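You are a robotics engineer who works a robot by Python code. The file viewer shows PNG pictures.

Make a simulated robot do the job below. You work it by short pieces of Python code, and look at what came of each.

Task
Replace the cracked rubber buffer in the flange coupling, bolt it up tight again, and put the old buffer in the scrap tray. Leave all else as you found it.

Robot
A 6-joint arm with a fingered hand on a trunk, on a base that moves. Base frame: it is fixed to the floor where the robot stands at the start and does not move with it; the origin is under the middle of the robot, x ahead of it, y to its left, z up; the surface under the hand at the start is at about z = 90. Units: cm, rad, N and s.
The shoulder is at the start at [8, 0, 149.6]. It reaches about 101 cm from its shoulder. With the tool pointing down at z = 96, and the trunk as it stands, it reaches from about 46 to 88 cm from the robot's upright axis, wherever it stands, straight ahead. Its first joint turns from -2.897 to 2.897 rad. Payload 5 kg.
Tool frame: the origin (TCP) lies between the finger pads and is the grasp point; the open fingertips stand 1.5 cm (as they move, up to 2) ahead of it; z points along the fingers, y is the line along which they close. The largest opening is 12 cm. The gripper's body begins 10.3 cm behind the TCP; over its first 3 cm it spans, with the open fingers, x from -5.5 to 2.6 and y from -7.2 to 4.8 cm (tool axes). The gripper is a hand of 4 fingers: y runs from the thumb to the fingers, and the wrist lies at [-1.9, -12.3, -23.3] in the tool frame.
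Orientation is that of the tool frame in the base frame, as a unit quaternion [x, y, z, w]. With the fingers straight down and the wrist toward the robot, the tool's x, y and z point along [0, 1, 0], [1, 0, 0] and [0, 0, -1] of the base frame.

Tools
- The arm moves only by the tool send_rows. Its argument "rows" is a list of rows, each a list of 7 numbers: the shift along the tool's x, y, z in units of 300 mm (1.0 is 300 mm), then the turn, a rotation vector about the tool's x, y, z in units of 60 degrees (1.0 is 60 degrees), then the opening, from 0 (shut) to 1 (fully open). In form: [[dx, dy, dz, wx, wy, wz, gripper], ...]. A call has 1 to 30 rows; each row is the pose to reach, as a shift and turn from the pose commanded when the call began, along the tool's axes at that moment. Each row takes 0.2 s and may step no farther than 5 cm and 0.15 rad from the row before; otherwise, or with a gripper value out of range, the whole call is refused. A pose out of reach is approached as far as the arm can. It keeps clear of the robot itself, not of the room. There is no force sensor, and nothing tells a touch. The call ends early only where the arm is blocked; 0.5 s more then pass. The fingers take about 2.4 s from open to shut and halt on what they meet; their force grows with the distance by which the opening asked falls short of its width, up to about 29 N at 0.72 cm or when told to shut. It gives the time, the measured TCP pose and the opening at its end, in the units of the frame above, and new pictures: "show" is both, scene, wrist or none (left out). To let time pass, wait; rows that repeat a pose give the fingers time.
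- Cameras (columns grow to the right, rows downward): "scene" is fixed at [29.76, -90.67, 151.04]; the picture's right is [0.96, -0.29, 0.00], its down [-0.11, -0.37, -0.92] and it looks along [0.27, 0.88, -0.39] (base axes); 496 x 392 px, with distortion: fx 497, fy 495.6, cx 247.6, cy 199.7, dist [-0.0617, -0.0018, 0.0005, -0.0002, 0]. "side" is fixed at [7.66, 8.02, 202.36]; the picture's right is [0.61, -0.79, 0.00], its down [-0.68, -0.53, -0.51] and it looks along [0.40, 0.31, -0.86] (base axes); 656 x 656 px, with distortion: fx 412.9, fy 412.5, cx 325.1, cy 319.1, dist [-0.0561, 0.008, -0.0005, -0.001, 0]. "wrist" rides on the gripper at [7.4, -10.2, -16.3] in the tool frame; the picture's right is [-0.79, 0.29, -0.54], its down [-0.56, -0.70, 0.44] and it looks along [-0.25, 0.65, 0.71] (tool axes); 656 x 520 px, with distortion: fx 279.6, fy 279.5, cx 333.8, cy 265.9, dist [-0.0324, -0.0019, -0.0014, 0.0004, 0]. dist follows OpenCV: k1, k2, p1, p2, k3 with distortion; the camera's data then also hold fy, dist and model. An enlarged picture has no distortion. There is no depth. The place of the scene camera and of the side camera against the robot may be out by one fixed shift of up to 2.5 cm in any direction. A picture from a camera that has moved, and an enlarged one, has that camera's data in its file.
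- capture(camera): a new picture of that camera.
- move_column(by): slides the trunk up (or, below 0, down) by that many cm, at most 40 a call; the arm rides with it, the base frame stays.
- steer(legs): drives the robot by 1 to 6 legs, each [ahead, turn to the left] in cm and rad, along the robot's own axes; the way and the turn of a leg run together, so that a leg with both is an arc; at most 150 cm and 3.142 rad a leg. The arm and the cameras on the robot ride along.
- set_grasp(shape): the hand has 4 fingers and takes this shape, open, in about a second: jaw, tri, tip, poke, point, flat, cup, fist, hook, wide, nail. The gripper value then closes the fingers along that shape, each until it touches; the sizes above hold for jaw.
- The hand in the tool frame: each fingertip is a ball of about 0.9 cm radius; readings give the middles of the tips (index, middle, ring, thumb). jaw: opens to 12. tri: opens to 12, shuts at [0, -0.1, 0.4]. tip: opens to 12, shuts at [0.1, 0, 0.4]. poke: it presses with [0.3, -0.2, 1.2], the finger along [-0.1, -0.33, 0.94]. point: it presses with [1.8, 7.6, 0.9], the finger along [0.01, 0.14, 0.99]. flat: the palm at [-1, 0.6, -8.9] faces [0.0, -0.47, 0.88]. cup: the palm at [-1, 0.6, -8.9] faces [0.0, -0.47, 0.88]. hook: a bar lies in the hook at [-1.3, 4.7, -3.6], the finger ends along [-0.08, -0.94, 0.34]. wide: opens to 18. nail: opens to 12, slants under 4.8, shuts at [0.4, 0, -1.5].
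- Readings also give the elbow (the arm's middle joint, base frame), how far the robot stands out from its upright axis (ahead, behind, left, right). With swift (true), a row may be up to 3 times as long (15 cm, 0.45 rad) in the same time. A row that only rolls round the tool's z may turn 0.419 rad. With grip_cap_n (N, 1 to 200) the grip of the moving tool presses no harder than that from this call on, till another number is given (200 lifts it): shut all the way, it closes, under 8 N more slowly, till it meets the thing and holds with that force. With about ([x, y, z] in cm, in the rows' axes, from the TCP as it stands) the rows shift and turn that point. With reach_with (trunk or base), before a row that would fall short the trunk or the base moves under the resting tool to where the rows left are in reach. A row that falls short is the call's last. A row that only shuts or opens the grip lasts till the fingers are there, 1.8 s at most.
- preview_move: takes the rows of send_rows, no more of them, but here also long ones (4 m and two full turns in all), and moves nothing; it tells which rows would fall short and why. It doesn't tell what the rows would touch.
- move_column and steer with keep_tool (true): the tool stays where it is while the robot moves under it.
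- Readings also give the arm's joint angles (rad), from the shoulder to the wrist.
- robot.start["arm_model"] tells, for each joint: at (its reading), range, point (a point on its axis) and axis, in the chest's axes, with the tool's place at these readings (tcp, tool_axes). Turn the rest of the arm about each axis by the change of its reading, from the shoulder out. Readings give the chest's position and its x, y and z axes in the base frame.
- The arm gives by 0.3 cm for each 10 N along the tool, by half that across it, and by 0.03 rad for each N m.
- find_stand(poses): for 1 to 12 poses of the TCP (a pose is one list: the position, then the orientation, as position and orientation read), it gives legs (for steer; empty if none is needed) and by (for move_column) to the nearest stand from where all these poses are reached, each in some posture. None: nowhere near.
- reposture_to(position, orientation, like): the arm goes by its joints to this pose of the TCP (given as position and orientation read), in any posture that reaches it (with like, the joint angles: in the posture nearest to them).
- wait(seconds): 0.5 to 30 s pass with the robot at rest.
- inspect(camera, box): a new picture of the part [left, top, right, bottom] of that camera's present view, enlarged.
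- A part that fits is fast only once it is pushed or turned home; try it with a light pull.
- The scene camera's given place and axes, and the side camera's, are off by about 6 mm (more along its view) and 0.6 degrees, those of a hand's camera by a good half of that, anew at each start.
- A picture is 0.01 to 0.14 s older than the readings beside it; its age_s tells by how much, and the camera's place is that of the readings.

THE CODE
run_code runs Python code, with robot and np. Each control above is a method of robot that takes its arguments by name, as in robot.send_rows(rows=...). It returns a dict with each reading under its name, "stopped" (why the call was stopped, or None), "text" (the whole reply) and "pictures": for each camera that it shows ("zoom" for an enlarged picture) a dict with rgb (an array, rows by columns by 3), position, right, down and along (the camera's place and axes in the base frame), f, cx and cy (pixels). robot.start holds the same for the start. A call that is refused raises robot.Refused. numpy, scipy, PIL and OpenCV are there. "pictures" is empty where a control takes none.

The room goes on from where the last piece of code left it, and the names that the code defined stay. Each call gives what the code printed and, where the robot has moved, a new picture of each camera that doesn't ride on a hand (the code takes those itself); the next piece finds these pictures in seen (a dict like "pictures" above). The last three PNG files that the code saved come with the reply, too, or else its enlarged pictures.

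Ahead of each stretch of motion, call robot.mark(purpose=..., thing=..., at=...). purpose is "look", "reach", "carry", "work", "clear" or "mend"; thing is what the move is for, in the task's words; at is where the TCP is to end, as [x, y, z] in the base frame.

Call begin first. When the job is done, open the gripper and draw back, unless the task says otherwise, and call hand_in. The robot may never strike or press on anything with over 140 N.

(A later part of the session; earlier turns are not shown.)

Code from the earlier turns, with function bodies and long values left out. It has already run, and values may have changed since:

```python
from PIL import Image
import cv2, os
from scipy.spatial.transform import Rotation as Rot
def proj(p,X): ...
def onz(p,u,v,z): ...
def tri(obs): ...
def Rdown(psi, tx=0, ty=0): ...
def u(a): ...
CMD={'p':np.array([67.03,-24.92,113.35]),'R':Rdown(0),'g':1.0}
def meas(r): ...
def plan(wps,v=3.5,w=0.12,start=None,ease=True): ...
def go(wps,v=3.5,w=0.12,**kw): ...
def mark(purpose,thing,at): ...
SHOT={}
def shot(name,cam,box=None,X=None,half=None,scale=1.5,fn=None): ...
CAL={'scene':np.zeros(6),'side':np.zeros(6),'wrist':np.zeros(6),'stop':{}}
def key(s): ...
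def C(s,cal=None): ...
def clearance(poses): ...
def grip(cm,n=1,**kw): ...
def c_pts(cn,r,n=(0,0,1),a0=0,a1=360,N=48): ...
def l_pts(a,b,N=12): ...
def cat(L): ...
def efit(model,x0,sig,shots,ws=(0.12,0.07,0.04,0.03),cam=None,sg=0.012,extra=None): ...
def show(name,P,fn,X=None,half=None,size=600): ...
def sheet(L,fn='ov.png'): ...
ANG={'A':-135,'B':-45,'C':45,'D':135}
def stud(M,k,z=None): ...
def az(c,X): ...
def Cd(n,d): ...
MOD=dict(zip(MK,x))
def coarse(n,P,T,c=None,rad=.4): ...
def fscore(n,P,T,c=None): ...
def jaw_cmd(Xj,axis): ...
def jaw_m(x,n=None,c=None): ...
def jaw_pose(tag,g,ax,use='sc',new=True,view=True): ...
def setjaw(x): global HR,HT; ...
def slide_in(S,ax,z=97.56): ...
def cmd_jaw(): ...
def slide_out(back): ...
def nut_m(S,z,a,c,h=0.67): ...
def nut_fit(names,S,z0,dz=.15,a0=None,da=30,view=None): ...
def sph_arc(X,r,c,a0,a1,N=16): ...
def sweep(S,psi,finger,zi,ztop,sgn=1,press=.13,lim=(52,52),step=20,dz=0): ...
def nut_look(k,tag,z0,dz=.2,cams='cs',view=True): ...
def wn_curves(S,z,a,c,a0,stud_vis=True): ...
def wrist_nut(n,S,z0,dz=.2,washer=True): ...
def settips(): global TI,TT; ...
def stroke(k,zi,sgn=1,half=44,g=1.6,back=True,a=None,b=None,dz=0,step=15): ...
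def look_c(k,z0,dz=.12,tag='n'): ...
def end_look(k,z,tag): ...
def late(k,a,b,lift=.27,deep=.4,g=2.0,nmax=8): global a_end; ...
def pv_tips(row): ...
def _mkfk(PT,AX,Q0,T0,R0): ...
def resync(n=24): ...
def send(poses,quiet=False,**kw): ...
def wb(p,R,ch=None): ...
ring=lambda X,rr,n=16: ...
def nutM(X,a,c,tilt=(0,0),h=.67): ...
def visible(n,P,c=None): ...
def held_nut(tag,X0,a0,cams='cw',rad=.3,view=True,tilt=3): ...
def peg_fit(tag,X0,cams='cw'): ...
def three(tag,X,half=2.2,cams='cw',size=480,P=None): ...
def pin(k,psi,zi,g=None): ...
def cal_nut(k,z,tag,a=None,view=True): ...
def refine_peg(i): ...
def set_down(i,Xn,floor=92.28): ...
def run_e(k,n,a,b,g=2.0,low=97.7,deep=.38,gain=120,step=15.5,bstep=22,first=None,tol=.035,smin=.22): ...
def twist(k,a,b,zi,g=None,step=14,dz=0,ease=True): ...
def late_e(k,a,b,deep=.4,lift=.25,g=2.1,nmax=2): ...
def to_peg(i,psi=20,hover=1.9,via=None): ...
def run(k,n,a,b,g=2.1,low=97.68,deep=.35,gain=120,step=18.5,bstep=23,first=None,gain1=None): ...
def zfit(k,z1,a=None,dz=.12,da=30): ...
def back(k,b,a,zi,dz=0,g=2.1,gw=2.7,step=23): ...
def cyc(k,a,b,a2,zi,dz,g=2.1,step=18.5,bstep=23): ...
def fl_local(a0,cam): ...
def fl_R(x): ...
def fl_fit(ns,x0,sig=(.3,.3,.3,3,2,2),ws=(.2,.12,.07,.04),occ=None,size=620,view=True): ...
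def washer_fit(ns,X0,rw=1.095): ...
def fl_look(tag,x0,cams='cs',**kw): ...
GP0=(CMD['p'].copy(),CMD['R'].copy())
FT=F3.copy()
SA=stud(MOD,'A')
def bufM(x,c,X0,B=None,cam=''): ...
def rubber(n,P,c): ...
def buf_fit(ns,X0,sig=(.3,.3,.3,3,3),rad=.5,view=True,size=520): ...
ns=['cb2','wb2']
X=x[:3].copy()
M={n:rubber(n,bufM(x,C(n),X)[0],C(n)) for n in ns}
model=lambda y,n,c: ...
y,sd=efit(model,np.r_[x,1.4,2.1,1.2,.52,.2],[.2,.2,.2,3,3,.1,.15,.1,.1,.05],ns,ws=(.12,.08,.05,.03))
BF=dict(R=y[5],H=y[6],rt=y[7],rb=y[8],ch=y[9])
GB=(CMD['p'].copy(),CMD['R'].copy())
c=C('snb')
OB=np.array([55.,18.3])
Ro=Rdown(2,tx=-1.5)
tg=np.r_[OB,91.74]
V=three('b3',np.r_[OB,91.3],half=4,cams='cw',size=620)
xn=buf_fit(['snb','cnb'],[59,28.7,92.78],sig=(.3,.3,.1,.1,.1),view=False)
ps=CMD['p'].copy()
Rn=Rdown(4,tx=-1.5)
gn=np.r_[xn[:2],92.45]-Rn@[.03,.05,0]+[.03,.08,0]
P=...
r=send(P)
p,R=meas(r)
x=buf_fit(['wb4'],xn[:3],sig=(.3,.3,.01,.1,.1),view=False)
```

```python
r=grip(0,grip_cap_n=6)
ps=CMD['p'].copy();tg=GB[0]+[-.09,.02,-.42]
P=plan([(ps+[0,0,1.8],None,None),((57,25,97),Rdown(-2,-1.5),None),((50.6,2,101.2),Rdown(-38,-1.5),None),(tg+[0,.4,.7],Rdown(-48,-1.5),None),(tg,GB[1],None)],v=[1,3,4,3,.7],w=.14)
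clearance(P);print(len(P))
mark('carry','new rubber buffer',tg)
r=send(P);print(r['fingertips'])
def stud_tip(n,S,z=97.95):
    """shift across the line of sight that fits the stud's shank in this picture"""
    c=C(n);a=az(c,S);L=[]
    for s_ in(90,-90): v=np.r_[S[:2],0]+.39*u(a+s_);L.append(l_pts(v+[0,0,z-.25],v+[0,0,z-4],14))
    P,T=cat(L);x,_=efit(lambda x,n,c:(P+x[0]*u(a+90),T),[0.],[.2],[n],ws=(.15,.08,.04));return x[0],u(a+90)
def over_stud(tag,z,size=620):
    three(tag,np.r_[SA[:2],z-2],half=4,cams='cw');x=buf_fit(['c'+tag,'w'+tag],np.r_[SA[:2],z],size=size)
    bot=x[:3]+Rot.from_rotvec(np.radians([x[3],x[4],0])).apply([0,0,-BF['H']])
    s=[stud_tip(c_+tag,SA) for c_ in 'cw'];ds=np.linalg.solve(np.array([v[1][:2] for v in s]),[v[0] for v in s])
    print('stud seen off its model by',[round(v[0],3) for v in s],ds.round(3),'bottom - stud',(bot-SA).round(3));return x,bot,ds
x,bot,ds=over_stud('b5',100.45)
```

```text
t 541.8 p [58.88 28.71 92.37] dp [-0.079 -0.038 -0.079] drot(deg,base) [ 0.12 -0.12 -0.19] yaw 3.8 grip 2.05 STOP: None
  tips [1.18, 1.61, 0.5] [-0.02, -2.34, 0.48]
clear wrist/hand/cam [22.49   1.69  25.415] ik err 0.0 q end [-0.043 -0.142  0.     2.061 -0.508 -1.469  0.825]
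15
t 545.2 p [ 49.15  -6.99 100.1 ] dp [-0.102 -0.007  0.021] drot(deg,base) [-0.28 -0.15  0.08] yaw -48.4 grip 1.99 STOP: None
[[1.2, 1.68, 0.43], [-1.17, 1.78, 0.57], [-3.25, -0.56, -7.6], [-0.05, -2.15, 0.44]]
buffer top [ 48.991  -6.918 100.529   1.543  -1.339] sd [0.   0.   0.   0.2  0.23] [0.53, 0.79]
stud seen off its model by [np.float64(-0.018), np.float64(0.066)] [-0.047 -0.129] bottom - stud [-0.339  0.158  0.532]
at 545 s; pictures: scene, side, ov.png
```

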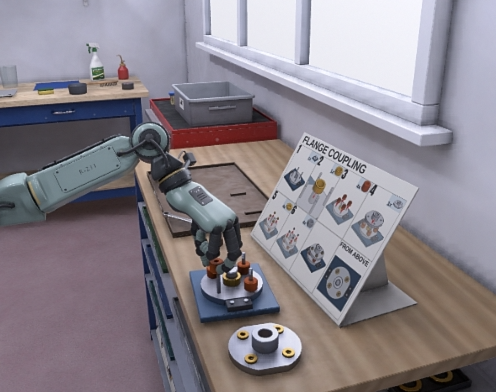

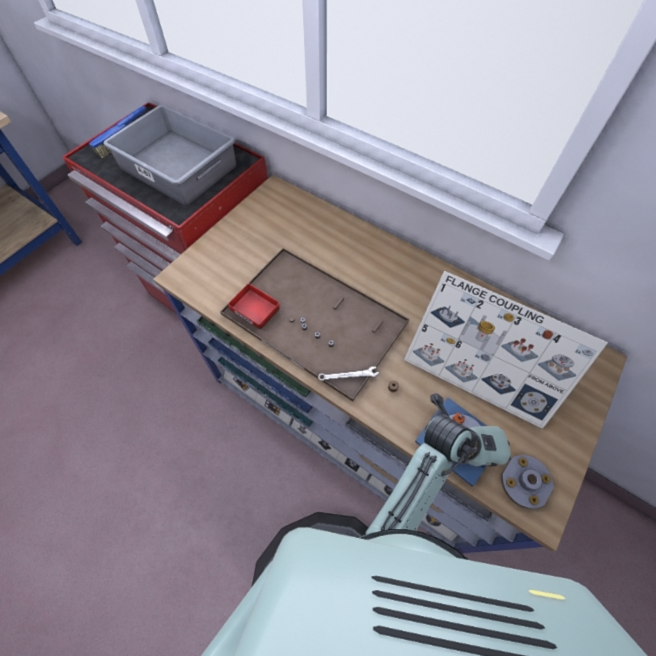

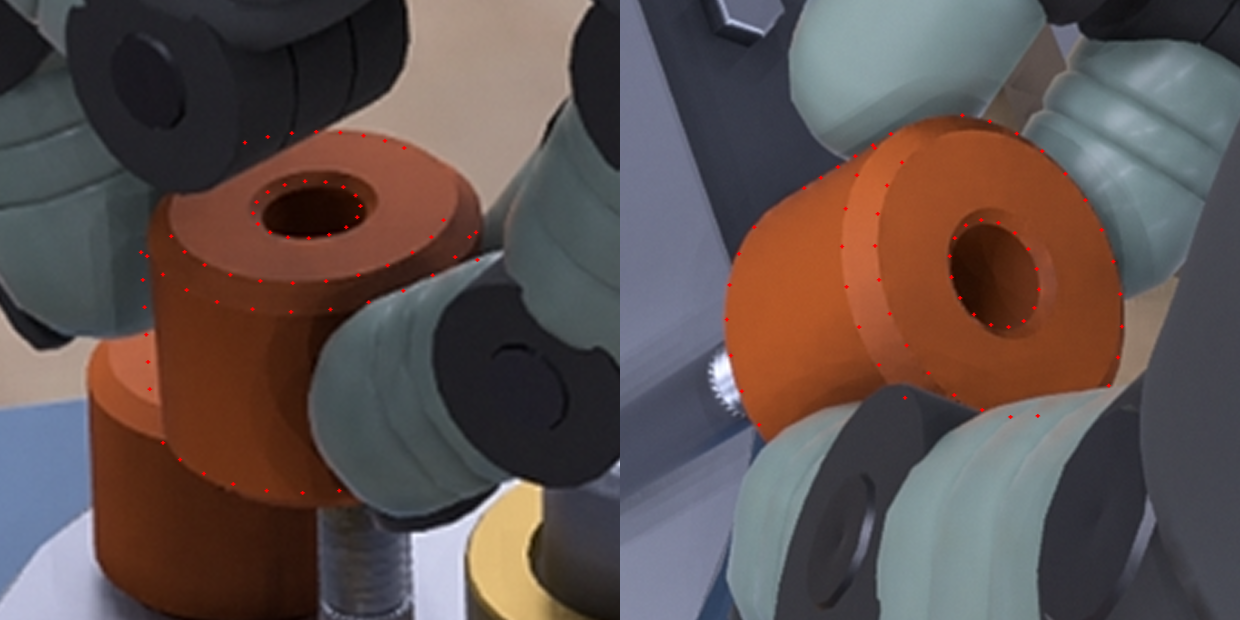

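```python
def tipM(S,c,length=1.0):
    a=az(c,S);L=[c_pts(S,.30,N=14)]
    for s_ in(90,-90): v=S+.39*u(a+s_);L.append(l_pts(v-[0,0,.2],v-[0,0,length],6))
    return cat(L)
def refine_w(tag,studs='BCD',shank='',length=2.2,view=True):
    ns=[];S={}
    full=robot.capture(camera='wrist')['pictures']['wrist']
    for k in studs+shank:
        X=stud(MOD,k)-([0,0,2.] if k in shank else [0,0,.5]);q=proj(full,X)[0]
        if not(25<q[0]<631 and 25<q[1]<495): print(k,'out of view');continue
        shot('w'+tag+k,'wrist',X=X,half=3,fn='t');ns.append('w'+tag+k)
    os.remove('t.png');s=SHOT[ns[0]];p,R=meas(s['r']);ky=key(s)
    x0=np.r_[(CMD['p']-p)*.4,Rot.from_matrix(CMD['R']@R.T).as_rotvec()*.5];CAL['stop'][ky]=x0
    cs={n:C(n) for n in ns}
    def f(x,n,c):
        k=n[-1]
        if k in shank:
            P,T=tipM(stud(MOD,k),cs[n],4.4);m=P[:,2]<96.9;return P[m],T[m]
        return tipM(stud(MOD,k),cs[n],length)
    x,sd=efit(f,x0,[.1]*3+[.003]*3,ns,ws=(.2,.12,.07,.04),cam=lambda x,n:Cd(n,x));CAL['stop'][ky]=x
    print('stop',x.round(4),'sd',sd.round(3),[fscore(n,*f(0,n,C(n))) for n in ns],'real-cmd',(p+x[:3]-CMD['p']).round(3))
    if view: sheet([show(n,f(0,n,C(n))[0],None,X=stud(MOD,n[-1])-[0,0,1.],half=2.2,size=380) for n in ns],'st.png')
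refine_w('b5','BCD','A')
best=None
for t0 in((0,0),(3,-3),(-3,-3),(0,-5),(5,-3)):
    ns=['cb5','wb5'];X=x[:3]+[.03,-.05,0];M={n:rubber(n,bufM(np.r_[X,t0],C(n),X)[0],C(n)) for n in ns}
    model=lambda y,n,c:tuple(v[M[n]] for v in bufM(y,c,X))
    y,sd=efit(model,np.r_[X,t0],[.3,.3,.3,6,6],ns,ws=(.16,.12,.08,.05,.03));sc=[fscore(n,*model(y,n,C(n))) for n in ns];print(y.round(3),sc)
    if best is None or sum(sc)>best[0]: best=(sum(sc),y,[show(n,model(y,n,C(n))[0],None,X=y[:3]-[0,0,1],half=2.6,size=620) for n in ns])
sheet(best[2]);x=best[1]
```

```text
stop [ 0.091 -0.264 -0.163 -0.001 -0.004  0.001] sd [0.006 0.006 0.013 0.001 0.001 0.001] [0.67, 0.68, 0.84, 0.51] real-cmd [-0.011 -0.271 -0.141]
[ 49.025  -7.006 100.58    1.485  -2.286] [0.65, 0.85]
[ 49.025  -7.006 100.58    1.488  -2.289] [0.67, 0.85]
[ 49.025  -7.006 100.58    1.48   -2.29 ] [0.64, 0.85]
[ 49.025  -7.006 100.58    1.484  -2.292] [0.64, 0.84]
[ 49.026  -7.006 100.58    1.499  -2.282] [0.67, 0.85]
at 545 s; pictures: st.png, ov.png
```

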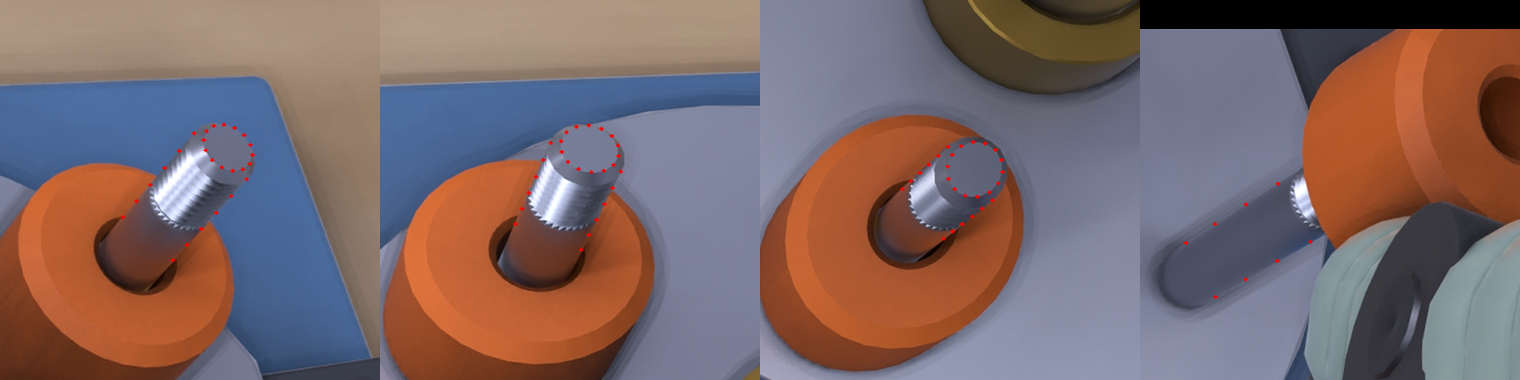

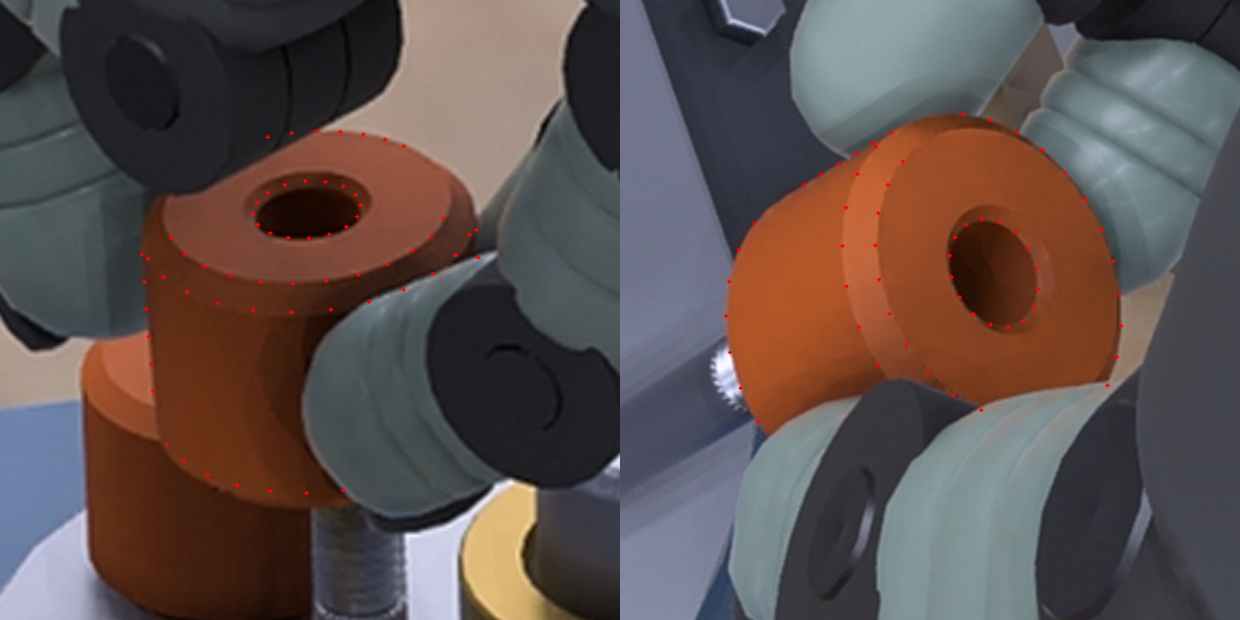

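```python
ns=['cb5','wb5'];X=x[:3].copy();M={n:rubber(n,bufM(x,C(n),X)[0],C(n)) for n in ns}
model=lambda y,n,c:tuple(v[M[n]] for v in bufM(y[:5],c,X,dict(R=y[5],H=y[6],rt=y[7],rb=y[8],ch=y[9])))
for H0 in(2.05,2.15,2.25):
    y,sd=efit(model,np.r_[x,1.4,H0,1.18,.45,.14],[.2,.2,.2,5,5,.03,.15,.05,.05,.03],ns,ws=(.16,.12,.08,.05,.03));print(y.round(3),[fscore(n,*model(y,n,C(n))) for n in ns])
sheet([show(n,model(y,n,C(n))[0],None,X=y[:3]-[0,0,1],half=2.6,size=620) for n in ns])
```

```text
[ 49.029  -7.028 100.545   0.327  -2.238   1.397   2.099   1.146   0.429   0.15 ] [0.75, 0.85]
[ 49.03   -7.029 100.545   0.308  -2.256   1.396   2.107   1.146   0.429   0.151] [0.76, 0.85]
[ 49.03   -7.029 100.545   0.295  -2.259   1.396   2.108   1.147   0.429   0.151] [0.76, 0.85]
at 545 s; pictures: ov.png
```

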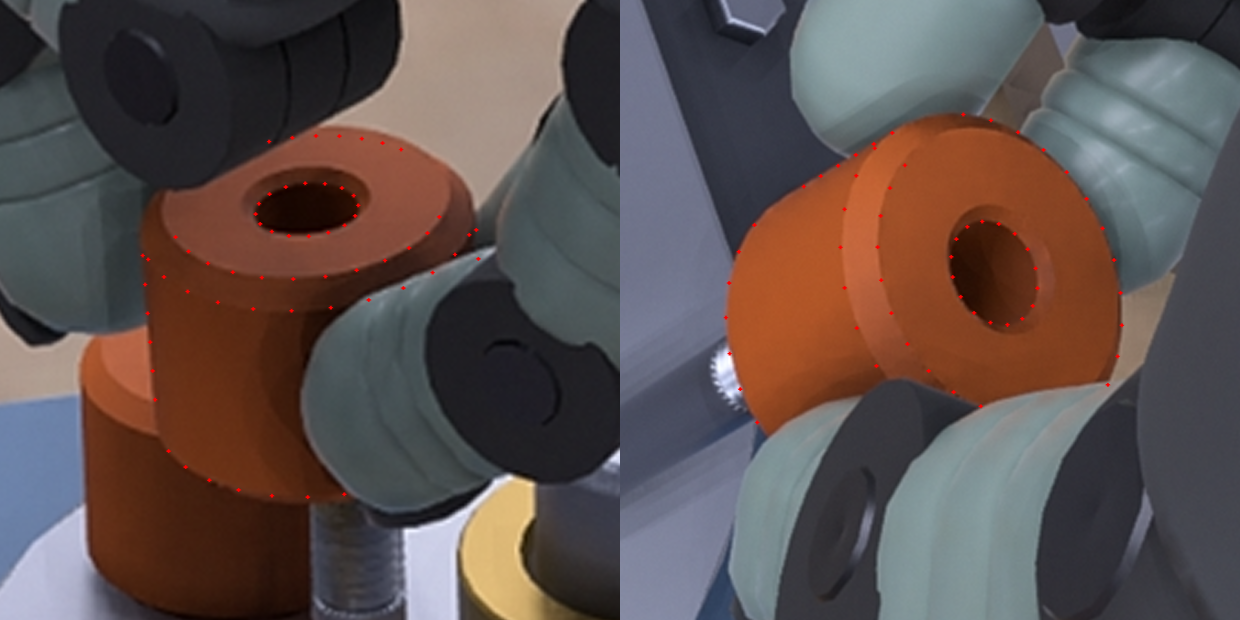

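```python
BF=dict(R=1.4,H=2.12,rt=1.18,rb=.43,ch=.15)
def bufM(x,c,X0,B=None,cam=''):
    B=B or BF;a=az(c,X0);o=np.zeros(3)
    L=[c_pts(o,B['rt'],a0=a-80,a1=a+80,N=12),c_pts(o-[0,0,B['ch']],B['R'],a0=a-80,a1=a+80,N=12),c_pts(o-[0,0,B['H']-B['ch']],B['R'],a0=a-75,a1=a+75,N=12),c_pts(o-[0,0,.09],B['rb'],a0=a+100,a1=a+260,N=10),c_pts(o,B['rb']+.1,a0=a+110,a1=a+250,N=8)]
    for s_ in(90,-90): v=B['R']*u(a+s_);L.append(l_pts(v-[0,0,.35],v-[0,0,B['H']-.35],6))
    el=np.degrees(np.arcsin((c['position']-X0)[2]/np.linalg.norm(c['position']-X0)))
    L.append(c_pts(o,B['rt'],a0=a+140,a1=a+220,N=10) if el<34 else c_pts(o-[0,0,B['ch']],B['R'],a0=a+110,a1=a+250,N=12))
    P,T=cat(L);Rt=Rot.from_rotvec(np.radians([x[3],x[4],0])).as_matrix();return P@Rt.T+x[:3],T@Rt.T
def buf2(tag,x0,view=True):
    ns=['c'+tag,'w'+tag];X=np.array(x0[:3]);M={n:rubber(n,bufM(x0,C(n),X)[0],C(n)) for n in ns}
    model=lambda y,n,c:tuple(v[M[n]] for v in bufM(y,c,X))
    y,sd=efit(model,x0,[.3,.3,.3,4,4],ns,ws=(.16,.12,.08,.05,.03))
    bot=y[:3]+Rot.from_rotvec(np.radians([y[3],y[4],0])).apply([0,0,-BF['H']])
    print(y.round(3),[fscore(n,*model(y,n,C(n))) for n in ns],'foot - stud tip',(bot-SA).round(3))
    if view: sheet([show(n,model(y,n,C(n))[0],None,X=y[:3]-[0,0,1.3],half=2.8,size=620) for n in ns])
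    return y,bot
x,bot=buf2('b5',x,False)
def move_about(X,d,rv_deg,n=2):
    p_,R_=CMD['p'].copy(),CMD['R'].copy();out=[]
    for f in np.arange(1,n+1)/n:
        Q=Rot.from_rotvec(np.radians(rv_deg)*f).as_matrix();out.append((X+Q@(p_-X)+np.array(d)*f,Q@R_,CMD['g']))
    return out
P=move_about(bot,SA+[0,0,.15]-bot,[-x[3],-x[4],0],3)
mark('carry','new rubber buffer',P[-1][0]);r=send(P)
three('b6',np.r_[SA[:2],98.5],half=4,cams='cw');refine_w('b6','BCD','A',view=False)
x,bot=buf2('b6',np.r_[SA+[0,0,.15+BF['H']],0,0])
```

```text
[ 49.029  -7.018 100.59    1.425  -2.111] [0.81, 0.76] foot - stud tip [-0.27   0.055  0.523]
t 546.1 p [49.51 -6.97 99.72] dp [-0.071  0.028  0.021] drot(deg,base) [-0.05  0.23 -0.06] yaw -48.5 grip 1.99 STOP: None
stop [-0.001 -0.202 -0.102 -0.001 -0.007 -0.001] sd [0.006 0.006 0.012 0.001 0.001 0.001] [0.67, 0.68, 0.78, 0.71] real-cmd [-0.072 -0.174 -0.081]
[ 49.388  -7.016 100.183   0.441  -0.587] [0.8, 0.71] foot - stud tip [0.033 0.02  0.115]
at 546 s; pictures: scene, side, ov.png
```

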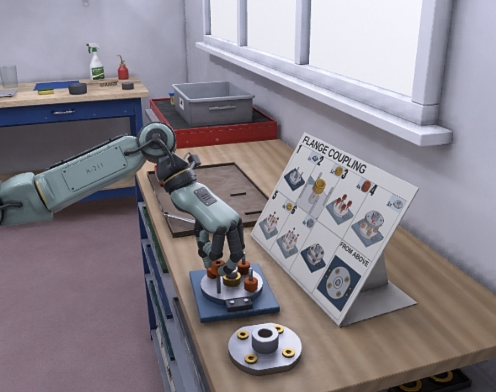

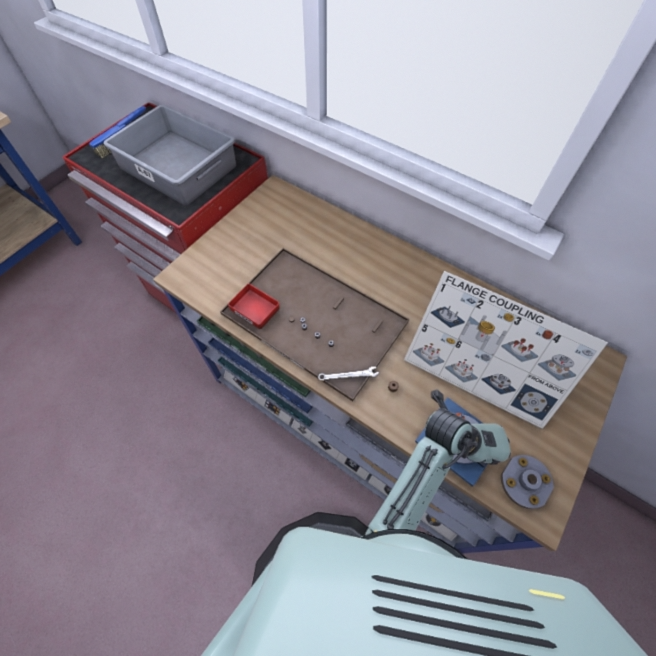

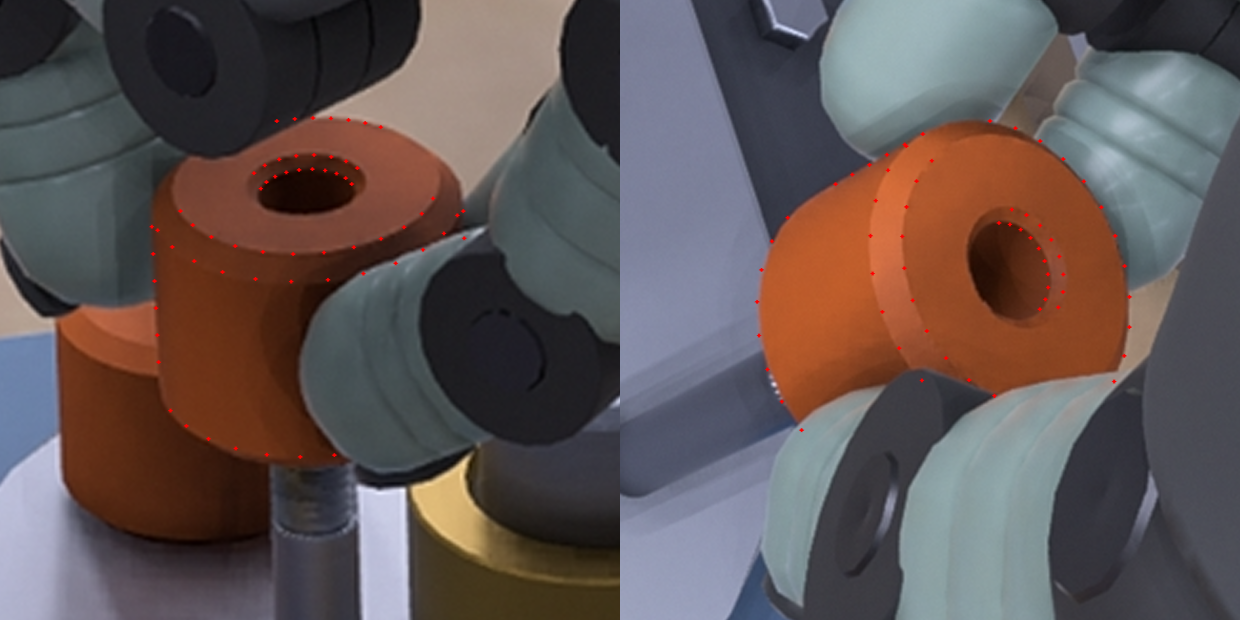

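```python
ps=CMD['p'].copy();d=np.array([-.025,-.015,0])
mark('carry','new rubber buffer',ps+[0,0,-4.9])
r=send([(ps+d+[0,0,-z],CMD['R'],0) for z in(.2,.5,.8)]);print(r['fingertips'])
three('b7',np.r_[SA[:2],98],half=4,cams='cw');refine_w('b7','BCD','A',view=False)
x1,bot=buf2('b7',x-[0,0,.8,0,0])
if abs(x1[2]-(x[2]-.8))<.15 and np.linalg.norm(bot[:2]-SA[:2])<.1:
    r=go([(ps+d+[0,0,-4.93],None,None)],v=.9);print(r['fingertips'])
    three('b8',np.r_[SA[:2],94.5],half=4,cams='cw');refine_w('b8','BCD','',view=False)
    x2,bot=buf2('b8',np.r_[SA[:2],95.3,0,0])
```

```text
t 547.2 p [49.58 -7.1  98.95] dp [ 0.024 -0.087  0.051] drot(deg,base) [0.1  0.16 0.04] yaw -48.4 grip 1.99 STOP: None
[[1.2, 1.68, 0.43], [-1.1, 1.65, 0.41], [-3.28, -0.51, -7.54], [0.09, -2.24, 0.39]]
stop [ 0.065 -0.042 -0.138 -0.001 -0.004  0.   ] sd [0.005 0.006 0.012 0.001 0.001 0.001] [0.71, 0.66, 0.74, 0.38] real-cmd [ 0.089 -0.129 -0.087]
[49.388 -7.042 99.397 -0.331 -0.309] [0.82, 0.83] foot - stud tip [ 0.022 -0.034 -0.672]
t 548.7 p [49.59 -7.08 94.95] dp [ 0.034 -0.067  0.181] drot(deg,base) [0.1  0.16 0.04] yaw -48.4 grip 1.99 STOP: None
[[1.2, 1.68, 0.43], [-1.1, 1.65, 0.41], [-3.32, -0.61, -7.47], [0.0, -2.21, 0.37]]
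stop [-0.108 -0.071 -0.033 -0.001 -0.004 -0.001] sd [0.007 0.008 0.014 0.001 0.002 0.001] [0.83, 0.74, 0.63] real-cmd [-0.075 -0.139  0.148]
[49.394 -7.037 95.307 -0.729 -0.369] [0.62, 0.6] foot - stud tip [ 0.03  -0.044 -4.761]
at 549 s; pictures: scene, side, ov.png
```

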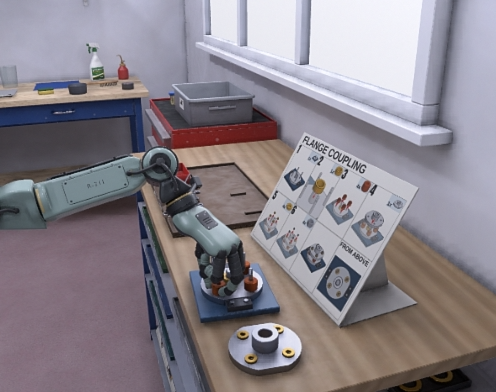

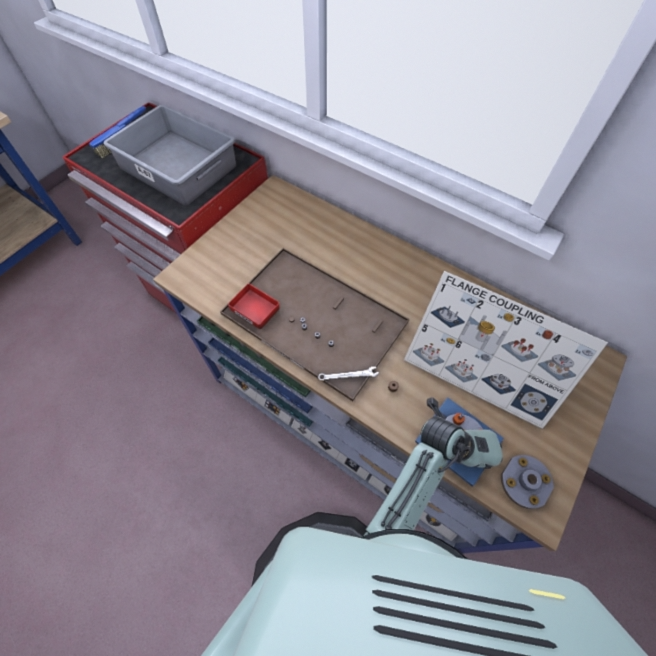

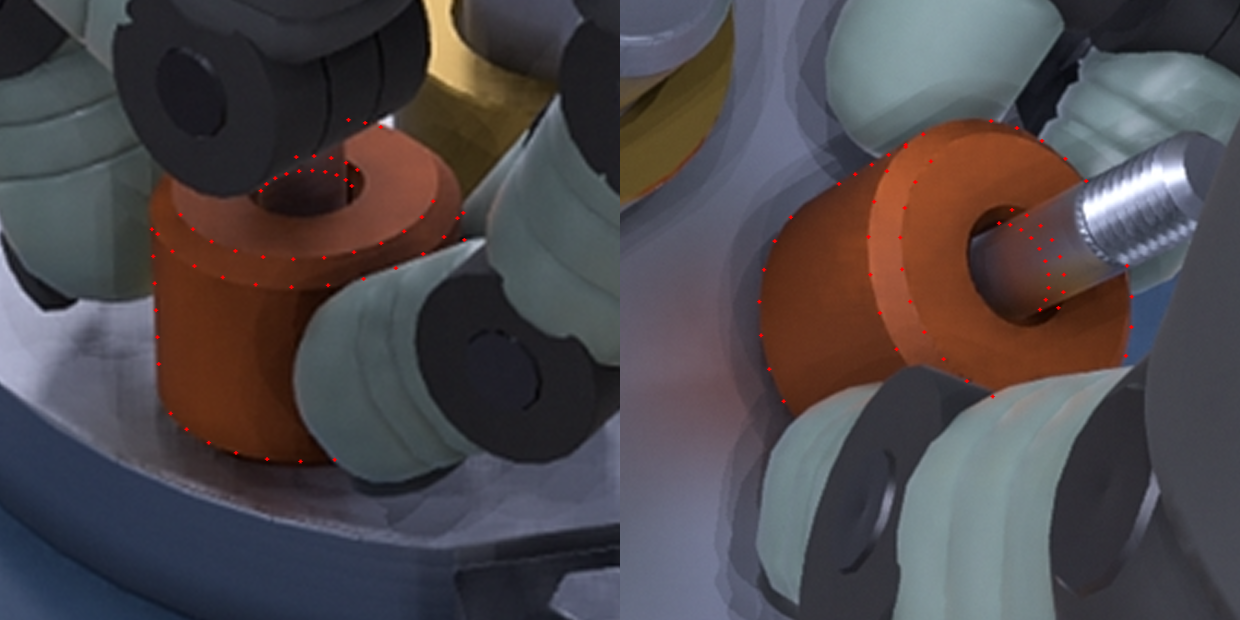

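```python
FT=fl_look('h7',FT,view=False)
Rf_=fl_R(FT);WO={}
for k in 'ABCD':
    Hk=FT[:3]+4.704*u(FT[3]+ANG[k]);WO[k]=washer_fit(['ch7','sh7'] if k!='C' else ['sh7'],Hk)-Hk[:2];print(k,WO[k].round(3))
Image.fromarray(np.hstack([show(n,np.zeros((1,3)),None,X=FT[:3],half=7,size=700) for n in('ch7','sh7')])).save('fl.png')
mark('clear','new rubber buffer',CMD['p']+[0,0,5])
ps=CMD['p'].copy();Rh=GP0[1];gp=np.r_[FT[:2],FT[2]+1.68]-Rh@[.03,.06,0]+[-.02,.05,0]
P=[(ps,CMD['R'],4./12)]+plan([(ps+[0,0,2.6],None,None),(ps+[.2,-1.0,5.2],Rdown(-44,-1.5),4.4),((52.6,-18,99.3),Rdown(-17,-1.5),5.4),(gp+[0,0,2.6],Rh,6),(gp,Rh,6)],v=[1.3,1.8,3,3,1.1],w=.14,start=(ps,CMD['R'],4./12))
clearance(P);print(len(P))
r=send(P[:1],quiet=True)
mark('reach','upper flange of the coupling',gp)
r=send(P[1:]);print(r['fingertips'])
sheet(three('h8',FT[:3]+[0,0,1.3],half=6,cams='csw',size=520))
```

```text
flange [ 53.867 -23.221  91.501  -3.451  -0.175   0.148] sd [0.002 0.002 0.003 0.158 0.033 0.042] [0.87, 0.85]
A [0.012 0.015]
B [0.024 0.022]
C [ 0.013 -0.012]
D [ 0.035 -0.044]
clear wrist/hand/cam [29.808  7.967 21.78 ] ik err 0.0 q end [ 0.638  0.07   0.     1.63   0.383 -1.141 -0.637]
15
t 553.5 p [ 53.76 -23.27  93.25] dp [-0.025 -0.072  0.07 ] drot(deg,base) [ 0.05  0.04 -0.15] yaw -3.6 grip 5.82 STOP: None
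[[1.13, 3.83, 0.51], [-1.03, 3.8, 0.49], [-3.31, -0.79, -6.54], [-0.06, -4.02, 0.43]]
at 554 s; pictures: scene, side, fl.png, ov.png
```

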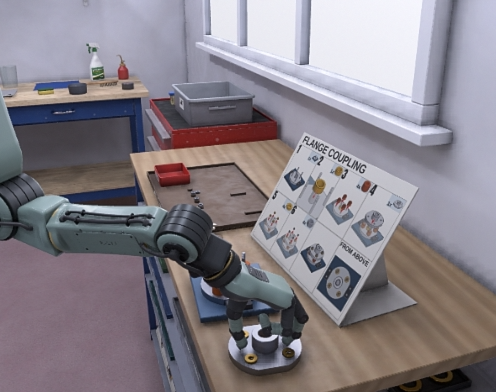

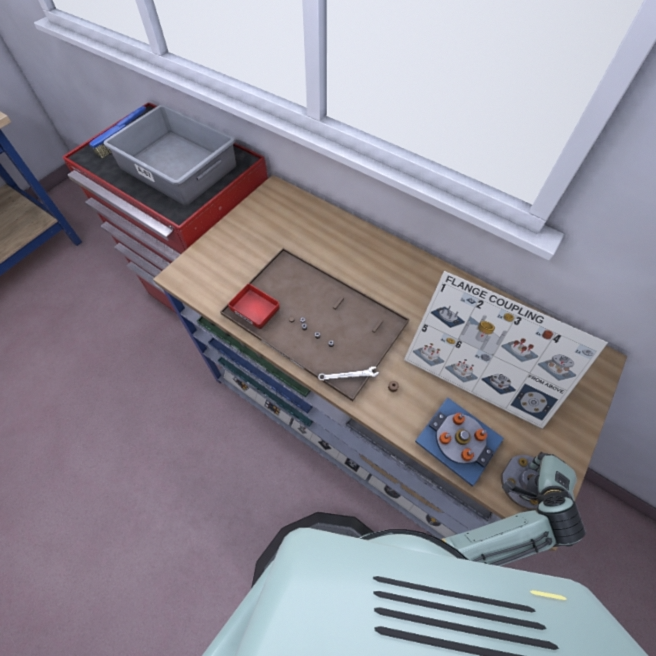

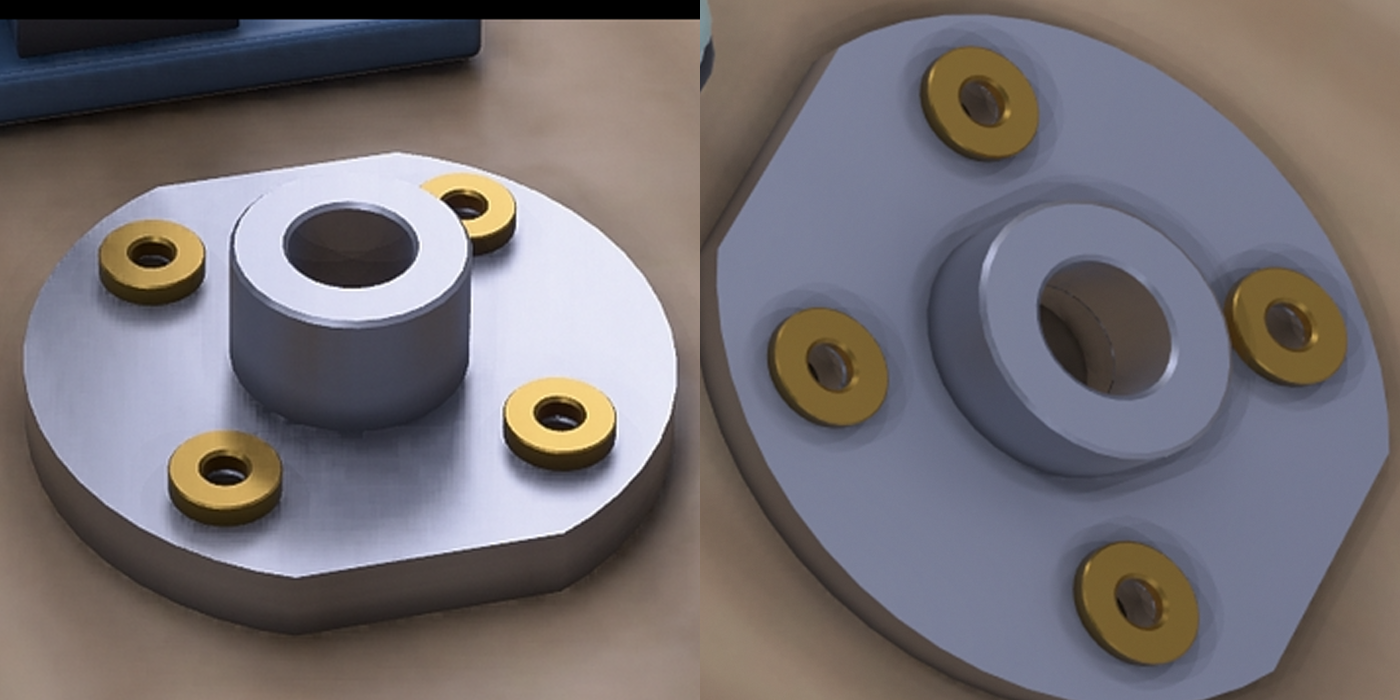

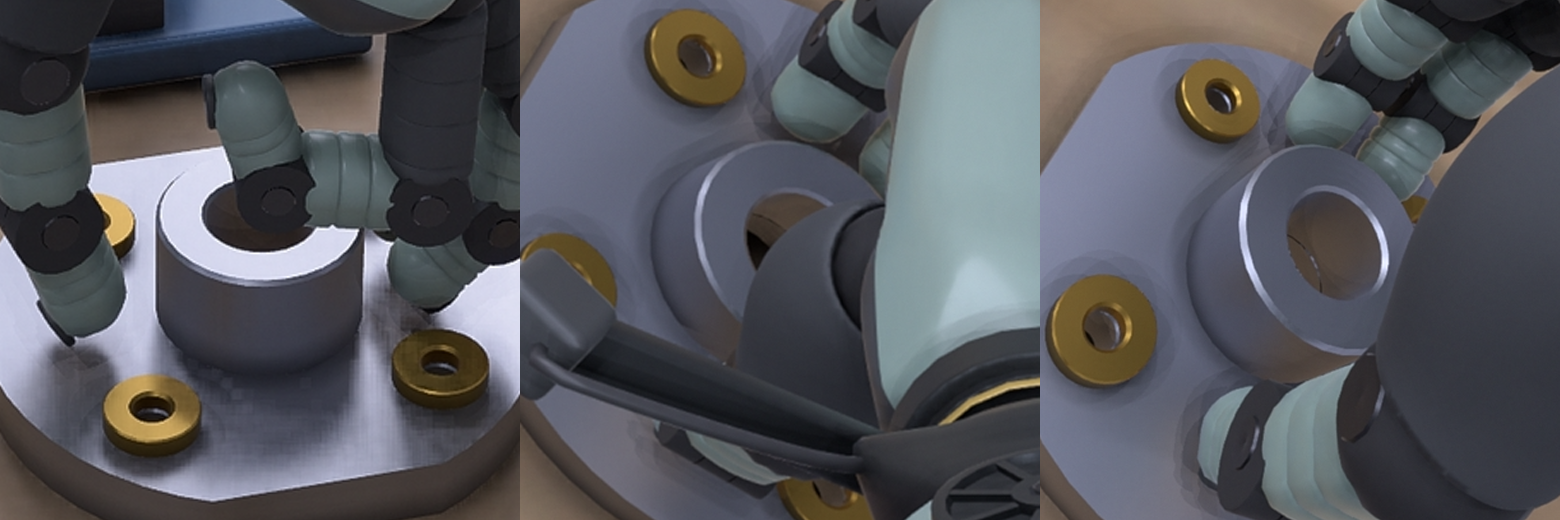

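```python
r=grip(0,grip_cap_n=24)
ps=CMD['p'].copy();tg=np.array([52.86,-3.92,101.7])
P=plan([(ps+[0,0,1.2],None,None),(ps+[0,.6,5],None,None),((53.6,-18,101.9),None,None),((53,-6.5,102.5),None,None),(tg+[0,-.2,.45],None,None),(tg,None,None)],v=[.8,1.9,2.3,2.6,1.6,.5])
clearance(P);print(len(P));print([(p-[0,0,3.25]).round(1).tolist()[1:] for p,_,_ in P])
mark('carry','upper flange of the coupling',tg)
r=send(P);print(r['fingertips'])
FG=np.array([MOD['cx'],MOD['cy'],99.85,MOD['th'],0,0])
F4=fl_look('h9',FG,size=750,ws=(.3,.2,.12,.07,.04))
```

```text
t 554.8 p [ 53.8  -23.3   93.21] dp [ 0.015 -0.102  0.03 ] drot(deg,base) [0.05 0.04 0.01] yaw -3.5 grip 4.0 STOP: None
  tips [1.08, 3.0, 0.55] [-0.03, -2.95, 0.36]
clear wrist/hand/cam [31.745  8.036 28.357] ik err 0.0 q end [ 0.158 -0.107  0.     2.076  0.063 -1.3   -0.093]
15
[[-23.2, 90.1], [-23.2, 90.9], [-23.1, 92.3], [-22.7, 94.4], [-21.9, 96.1], [-20.0, 97.8], [-17.9, 98.7], [-15.5, 98.9], [-12.8, 99.1], [-10.0, 99.2], [-7.5, 99.2], [-5.5, 99.2], [-4.1, 98.9], [-3.9, 98.6], [-3.9, 98.4]]
t 558.2 p [ 52.84  -4.02 101.65] dp [-0.02 -0.1  -0.05] drot(deg,base) [0.05 0.04 0.01] yaw -3.5 grip 3.68 STOP: None
[[1.08, 3.0, 0.55], [-1.22, 2.88, 0.54], [-3.28, -0.55, -7.82], [-0.03, -2.95, 0.36]]
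flange [52.939 -3.915 99.978 -6.202 -0.913  0.464] sd [0.002 0.003 0.003 0.213 0.04  0.039] [0.81, 0.38]
at 558 s; pictures: scene, side, ov.png
```

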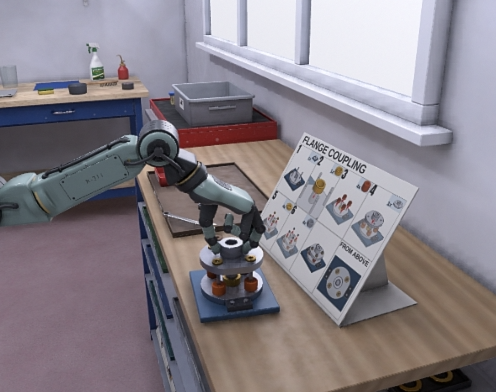

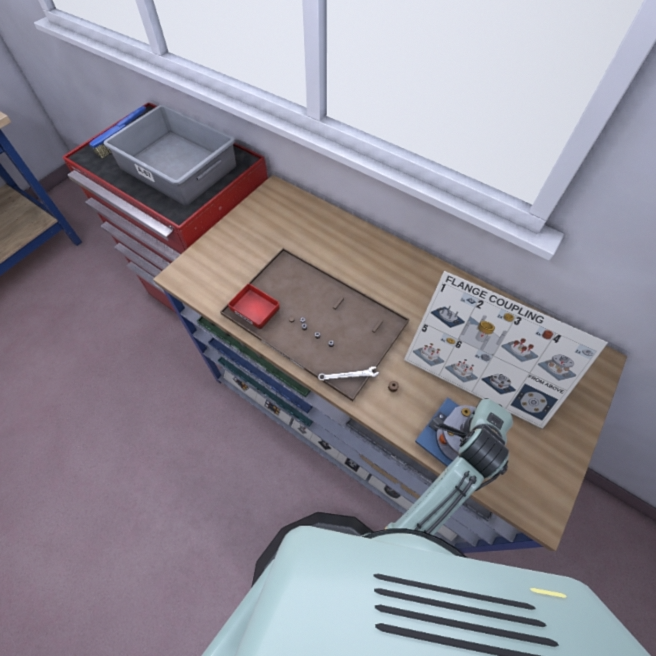

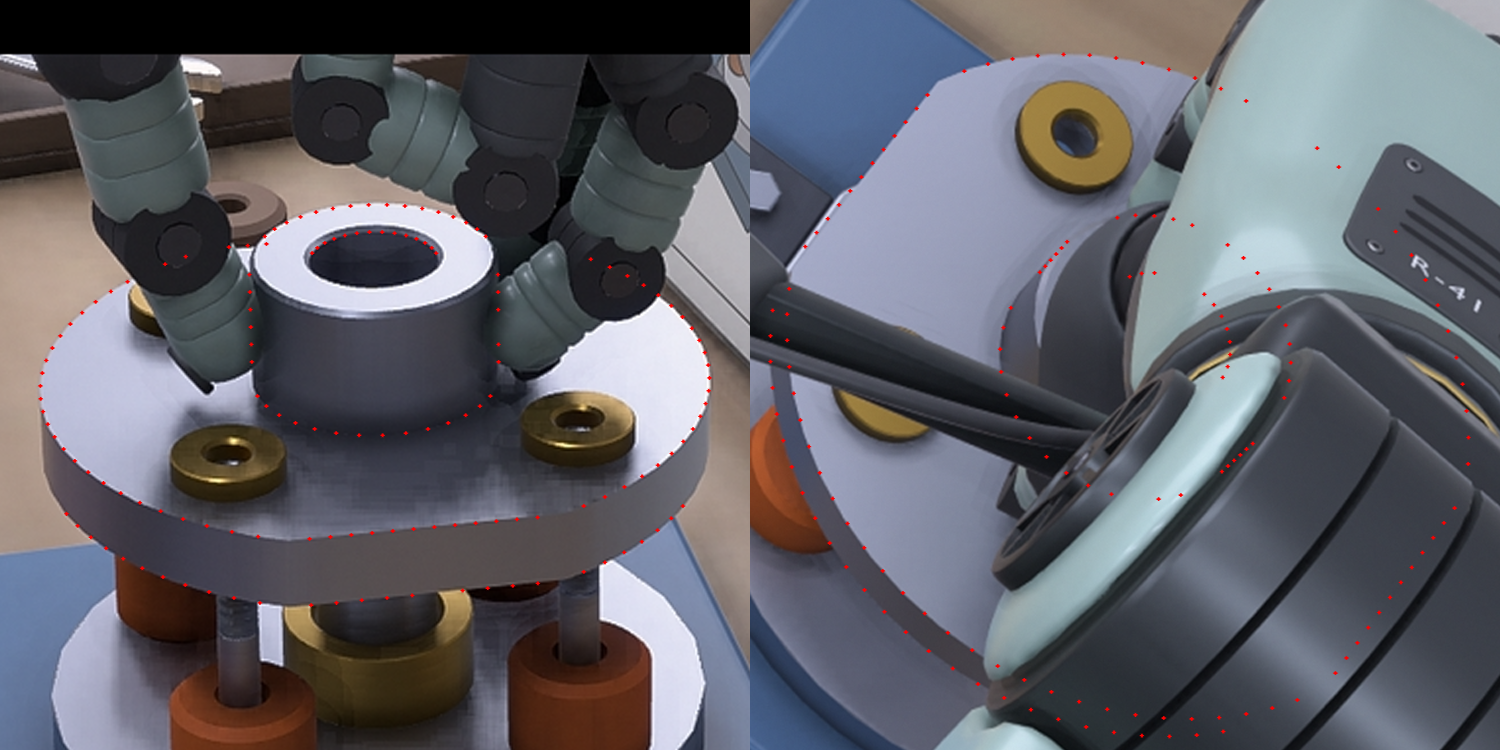

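```python
def fl_wash(tag,x):
    out=[]
    for k,ns in(('A','c'),('B','c'),('C','s')):
        Hk=x[:3]+fl_R(x)@(4.704*u(ANG[k]));w=washer_fit([c_+tag for c_ in ns],Hk);out.append(w)
        print(' washer',k,'- stud',(w-stud(MOD,k)[:2]).round(3),'- hole',(w-Hk[:2]).round(3))
    W=np.array(out);S=np.array([stud(MOD,k)[:2] for k in 'ABC']);a,b=W-W.mean(0),S-S.mean(0)
    th=np.degrees(np.arctan2((b[:,0]*a[:,1]-b[:,1]*a[:,0]).sum(),(a*b).sum()));print(' washers turned against the studs by %.2f'%th);return th
th=fl_wash('h9',F4)
dth=MOD['th']-F4[3]
P=move_about(F4[:3],np.r_[MOD['cx'],MOD['cy'],99.55]-F4[:3],[-F4[4],-F4[5],(dth-th)/2],3)
mark('carry','upper flange of the coupling',P[-1][0]);r=send(P)
F5=fl_look('h10',np.r_[MOD['cx'],MOD['cy'],99.55,MOD['th'],0,0],size=750);th=fl_wash('h10',F5)
```

```text
washer A - stud [-0.062  0.155] - hole [ 0.042 -0.004]
 washer B - stud [-0.044 -0.082] - hole [0.087 0.074]
 washer C - stud [ 0.13  -0.116] - hole [-0.053  0.067]
 washers turned against the studs by -1.89
t 559.2 p [ 52.87  -4.   101.3 ] dp [ 0.062 -0.061  0.029] drot(deg,base) [-0.1   0.16 -0.09] yaw -1.3 grip 3.68 STOP: None
flange [52.93  -3.858 99.461 -4.044 -0.171  0.054] sd [0.002 0.003 0.003 0.222 0.043 0.042] [0.8, 0.44]
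 washer A - stud [0.041 0.073] - hole [ 0.041 -0.007]
 washer B - stud [0.076 0.102] - hole [0.08  0.088]
 washer C - stud [0.005 0.057] - hole [-0.057  0.047]
 washers turned against the studs by 0.25
at 559 s; pictures: scene, side, ov.png
```

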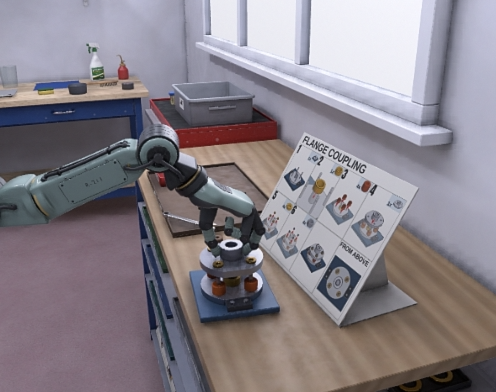

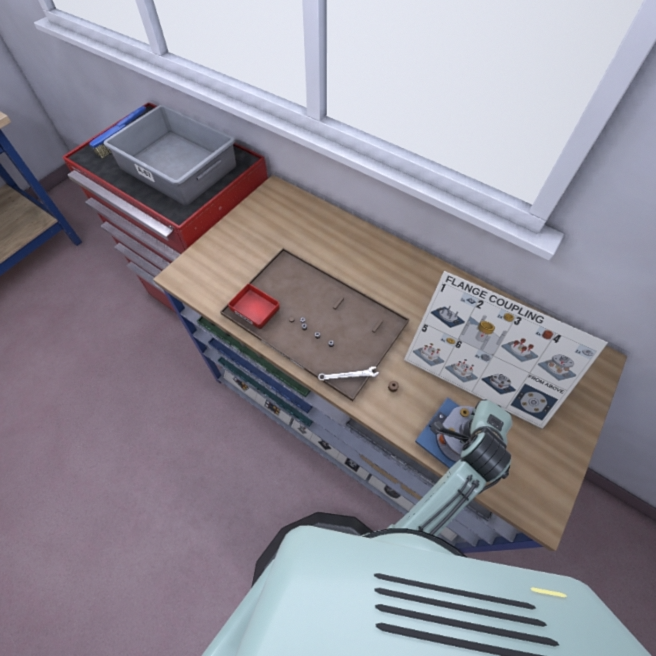

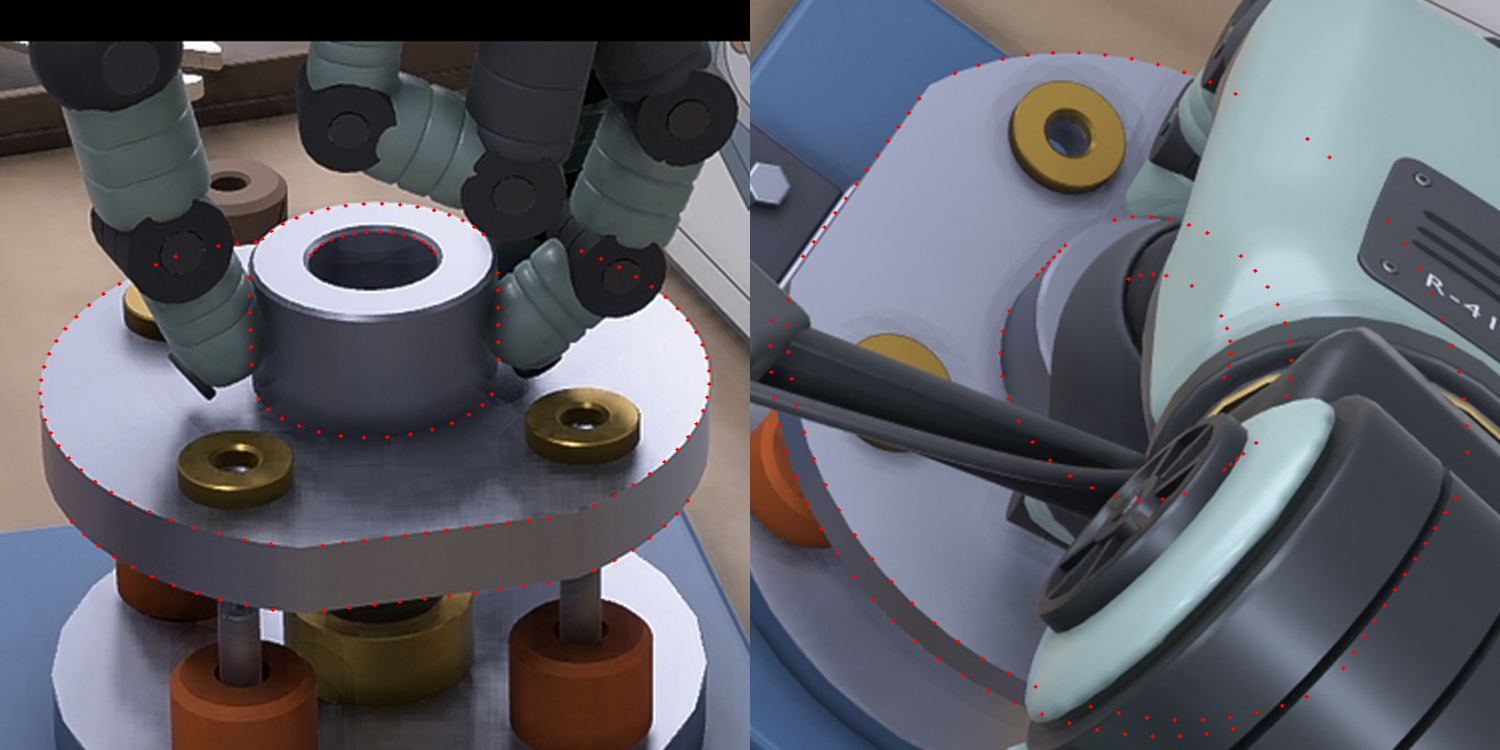

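```python
ps=CMD['p'].copy();d=np.array([-.035,-.06,0])
mark('carry','upper flange of the coupling',ps+[0,0,-2.9])
r=send([(ps+d+[0,0,-z],CMD['R'],0) for z in(.1,.4,.7)])
F6=fl_look('h11',F5-[0,0,.7,0,0,0],view=False)
if abs(F6[2]-(F5[2]-.7))<.15 and max(abs(F6[4]),abs(F6[5]))<.8:
    r=send([(ps+d+[0,0,-z],CMD['R'],0) for z in(1.1,1.45,1.75,2.05)])
    F7=fl_look('h12',F5-[0,0,2.05,0,0,0],view=False);shot('wh12','wrist',X=F7[:3],half=8,fn='t');os.remove('t.png')
    sheet([show(n,np.zeros((1,3)),None,X=F7[:3],half=7,size=700) for n in('ch12','wh12')])
```

```text
t 560.3 p [ 52.79  -3.98 100.53] dp [ 0.017  0.019 -0.041] drot(deg,base) [-0.18  0.08 -0.26] yaw -1.5 grip 3.66 STOP: None
flange [52.882 -3.89  98.742 -3.202  0.1   -0.15 ] sd [0.002 0.003 0.003 0.166 0.043 0.044] [0.79, 0.41]
t 561.6 p [52.72 -3.89 99.21] dp [-0.053  0.109 -0.011] drot(deg,base) [-0.18  0.08 -0.26] yaw -1.5 grip 3.64 STOP: None
flange [52.887 -3.876 97.401 -3.837 -0.364 -0.265] sd [0.002 0.003 0.004 0.21  0.044 0.044] [0.8, 0.36]
at 562 s; pictures: scene, side, ov.png
```

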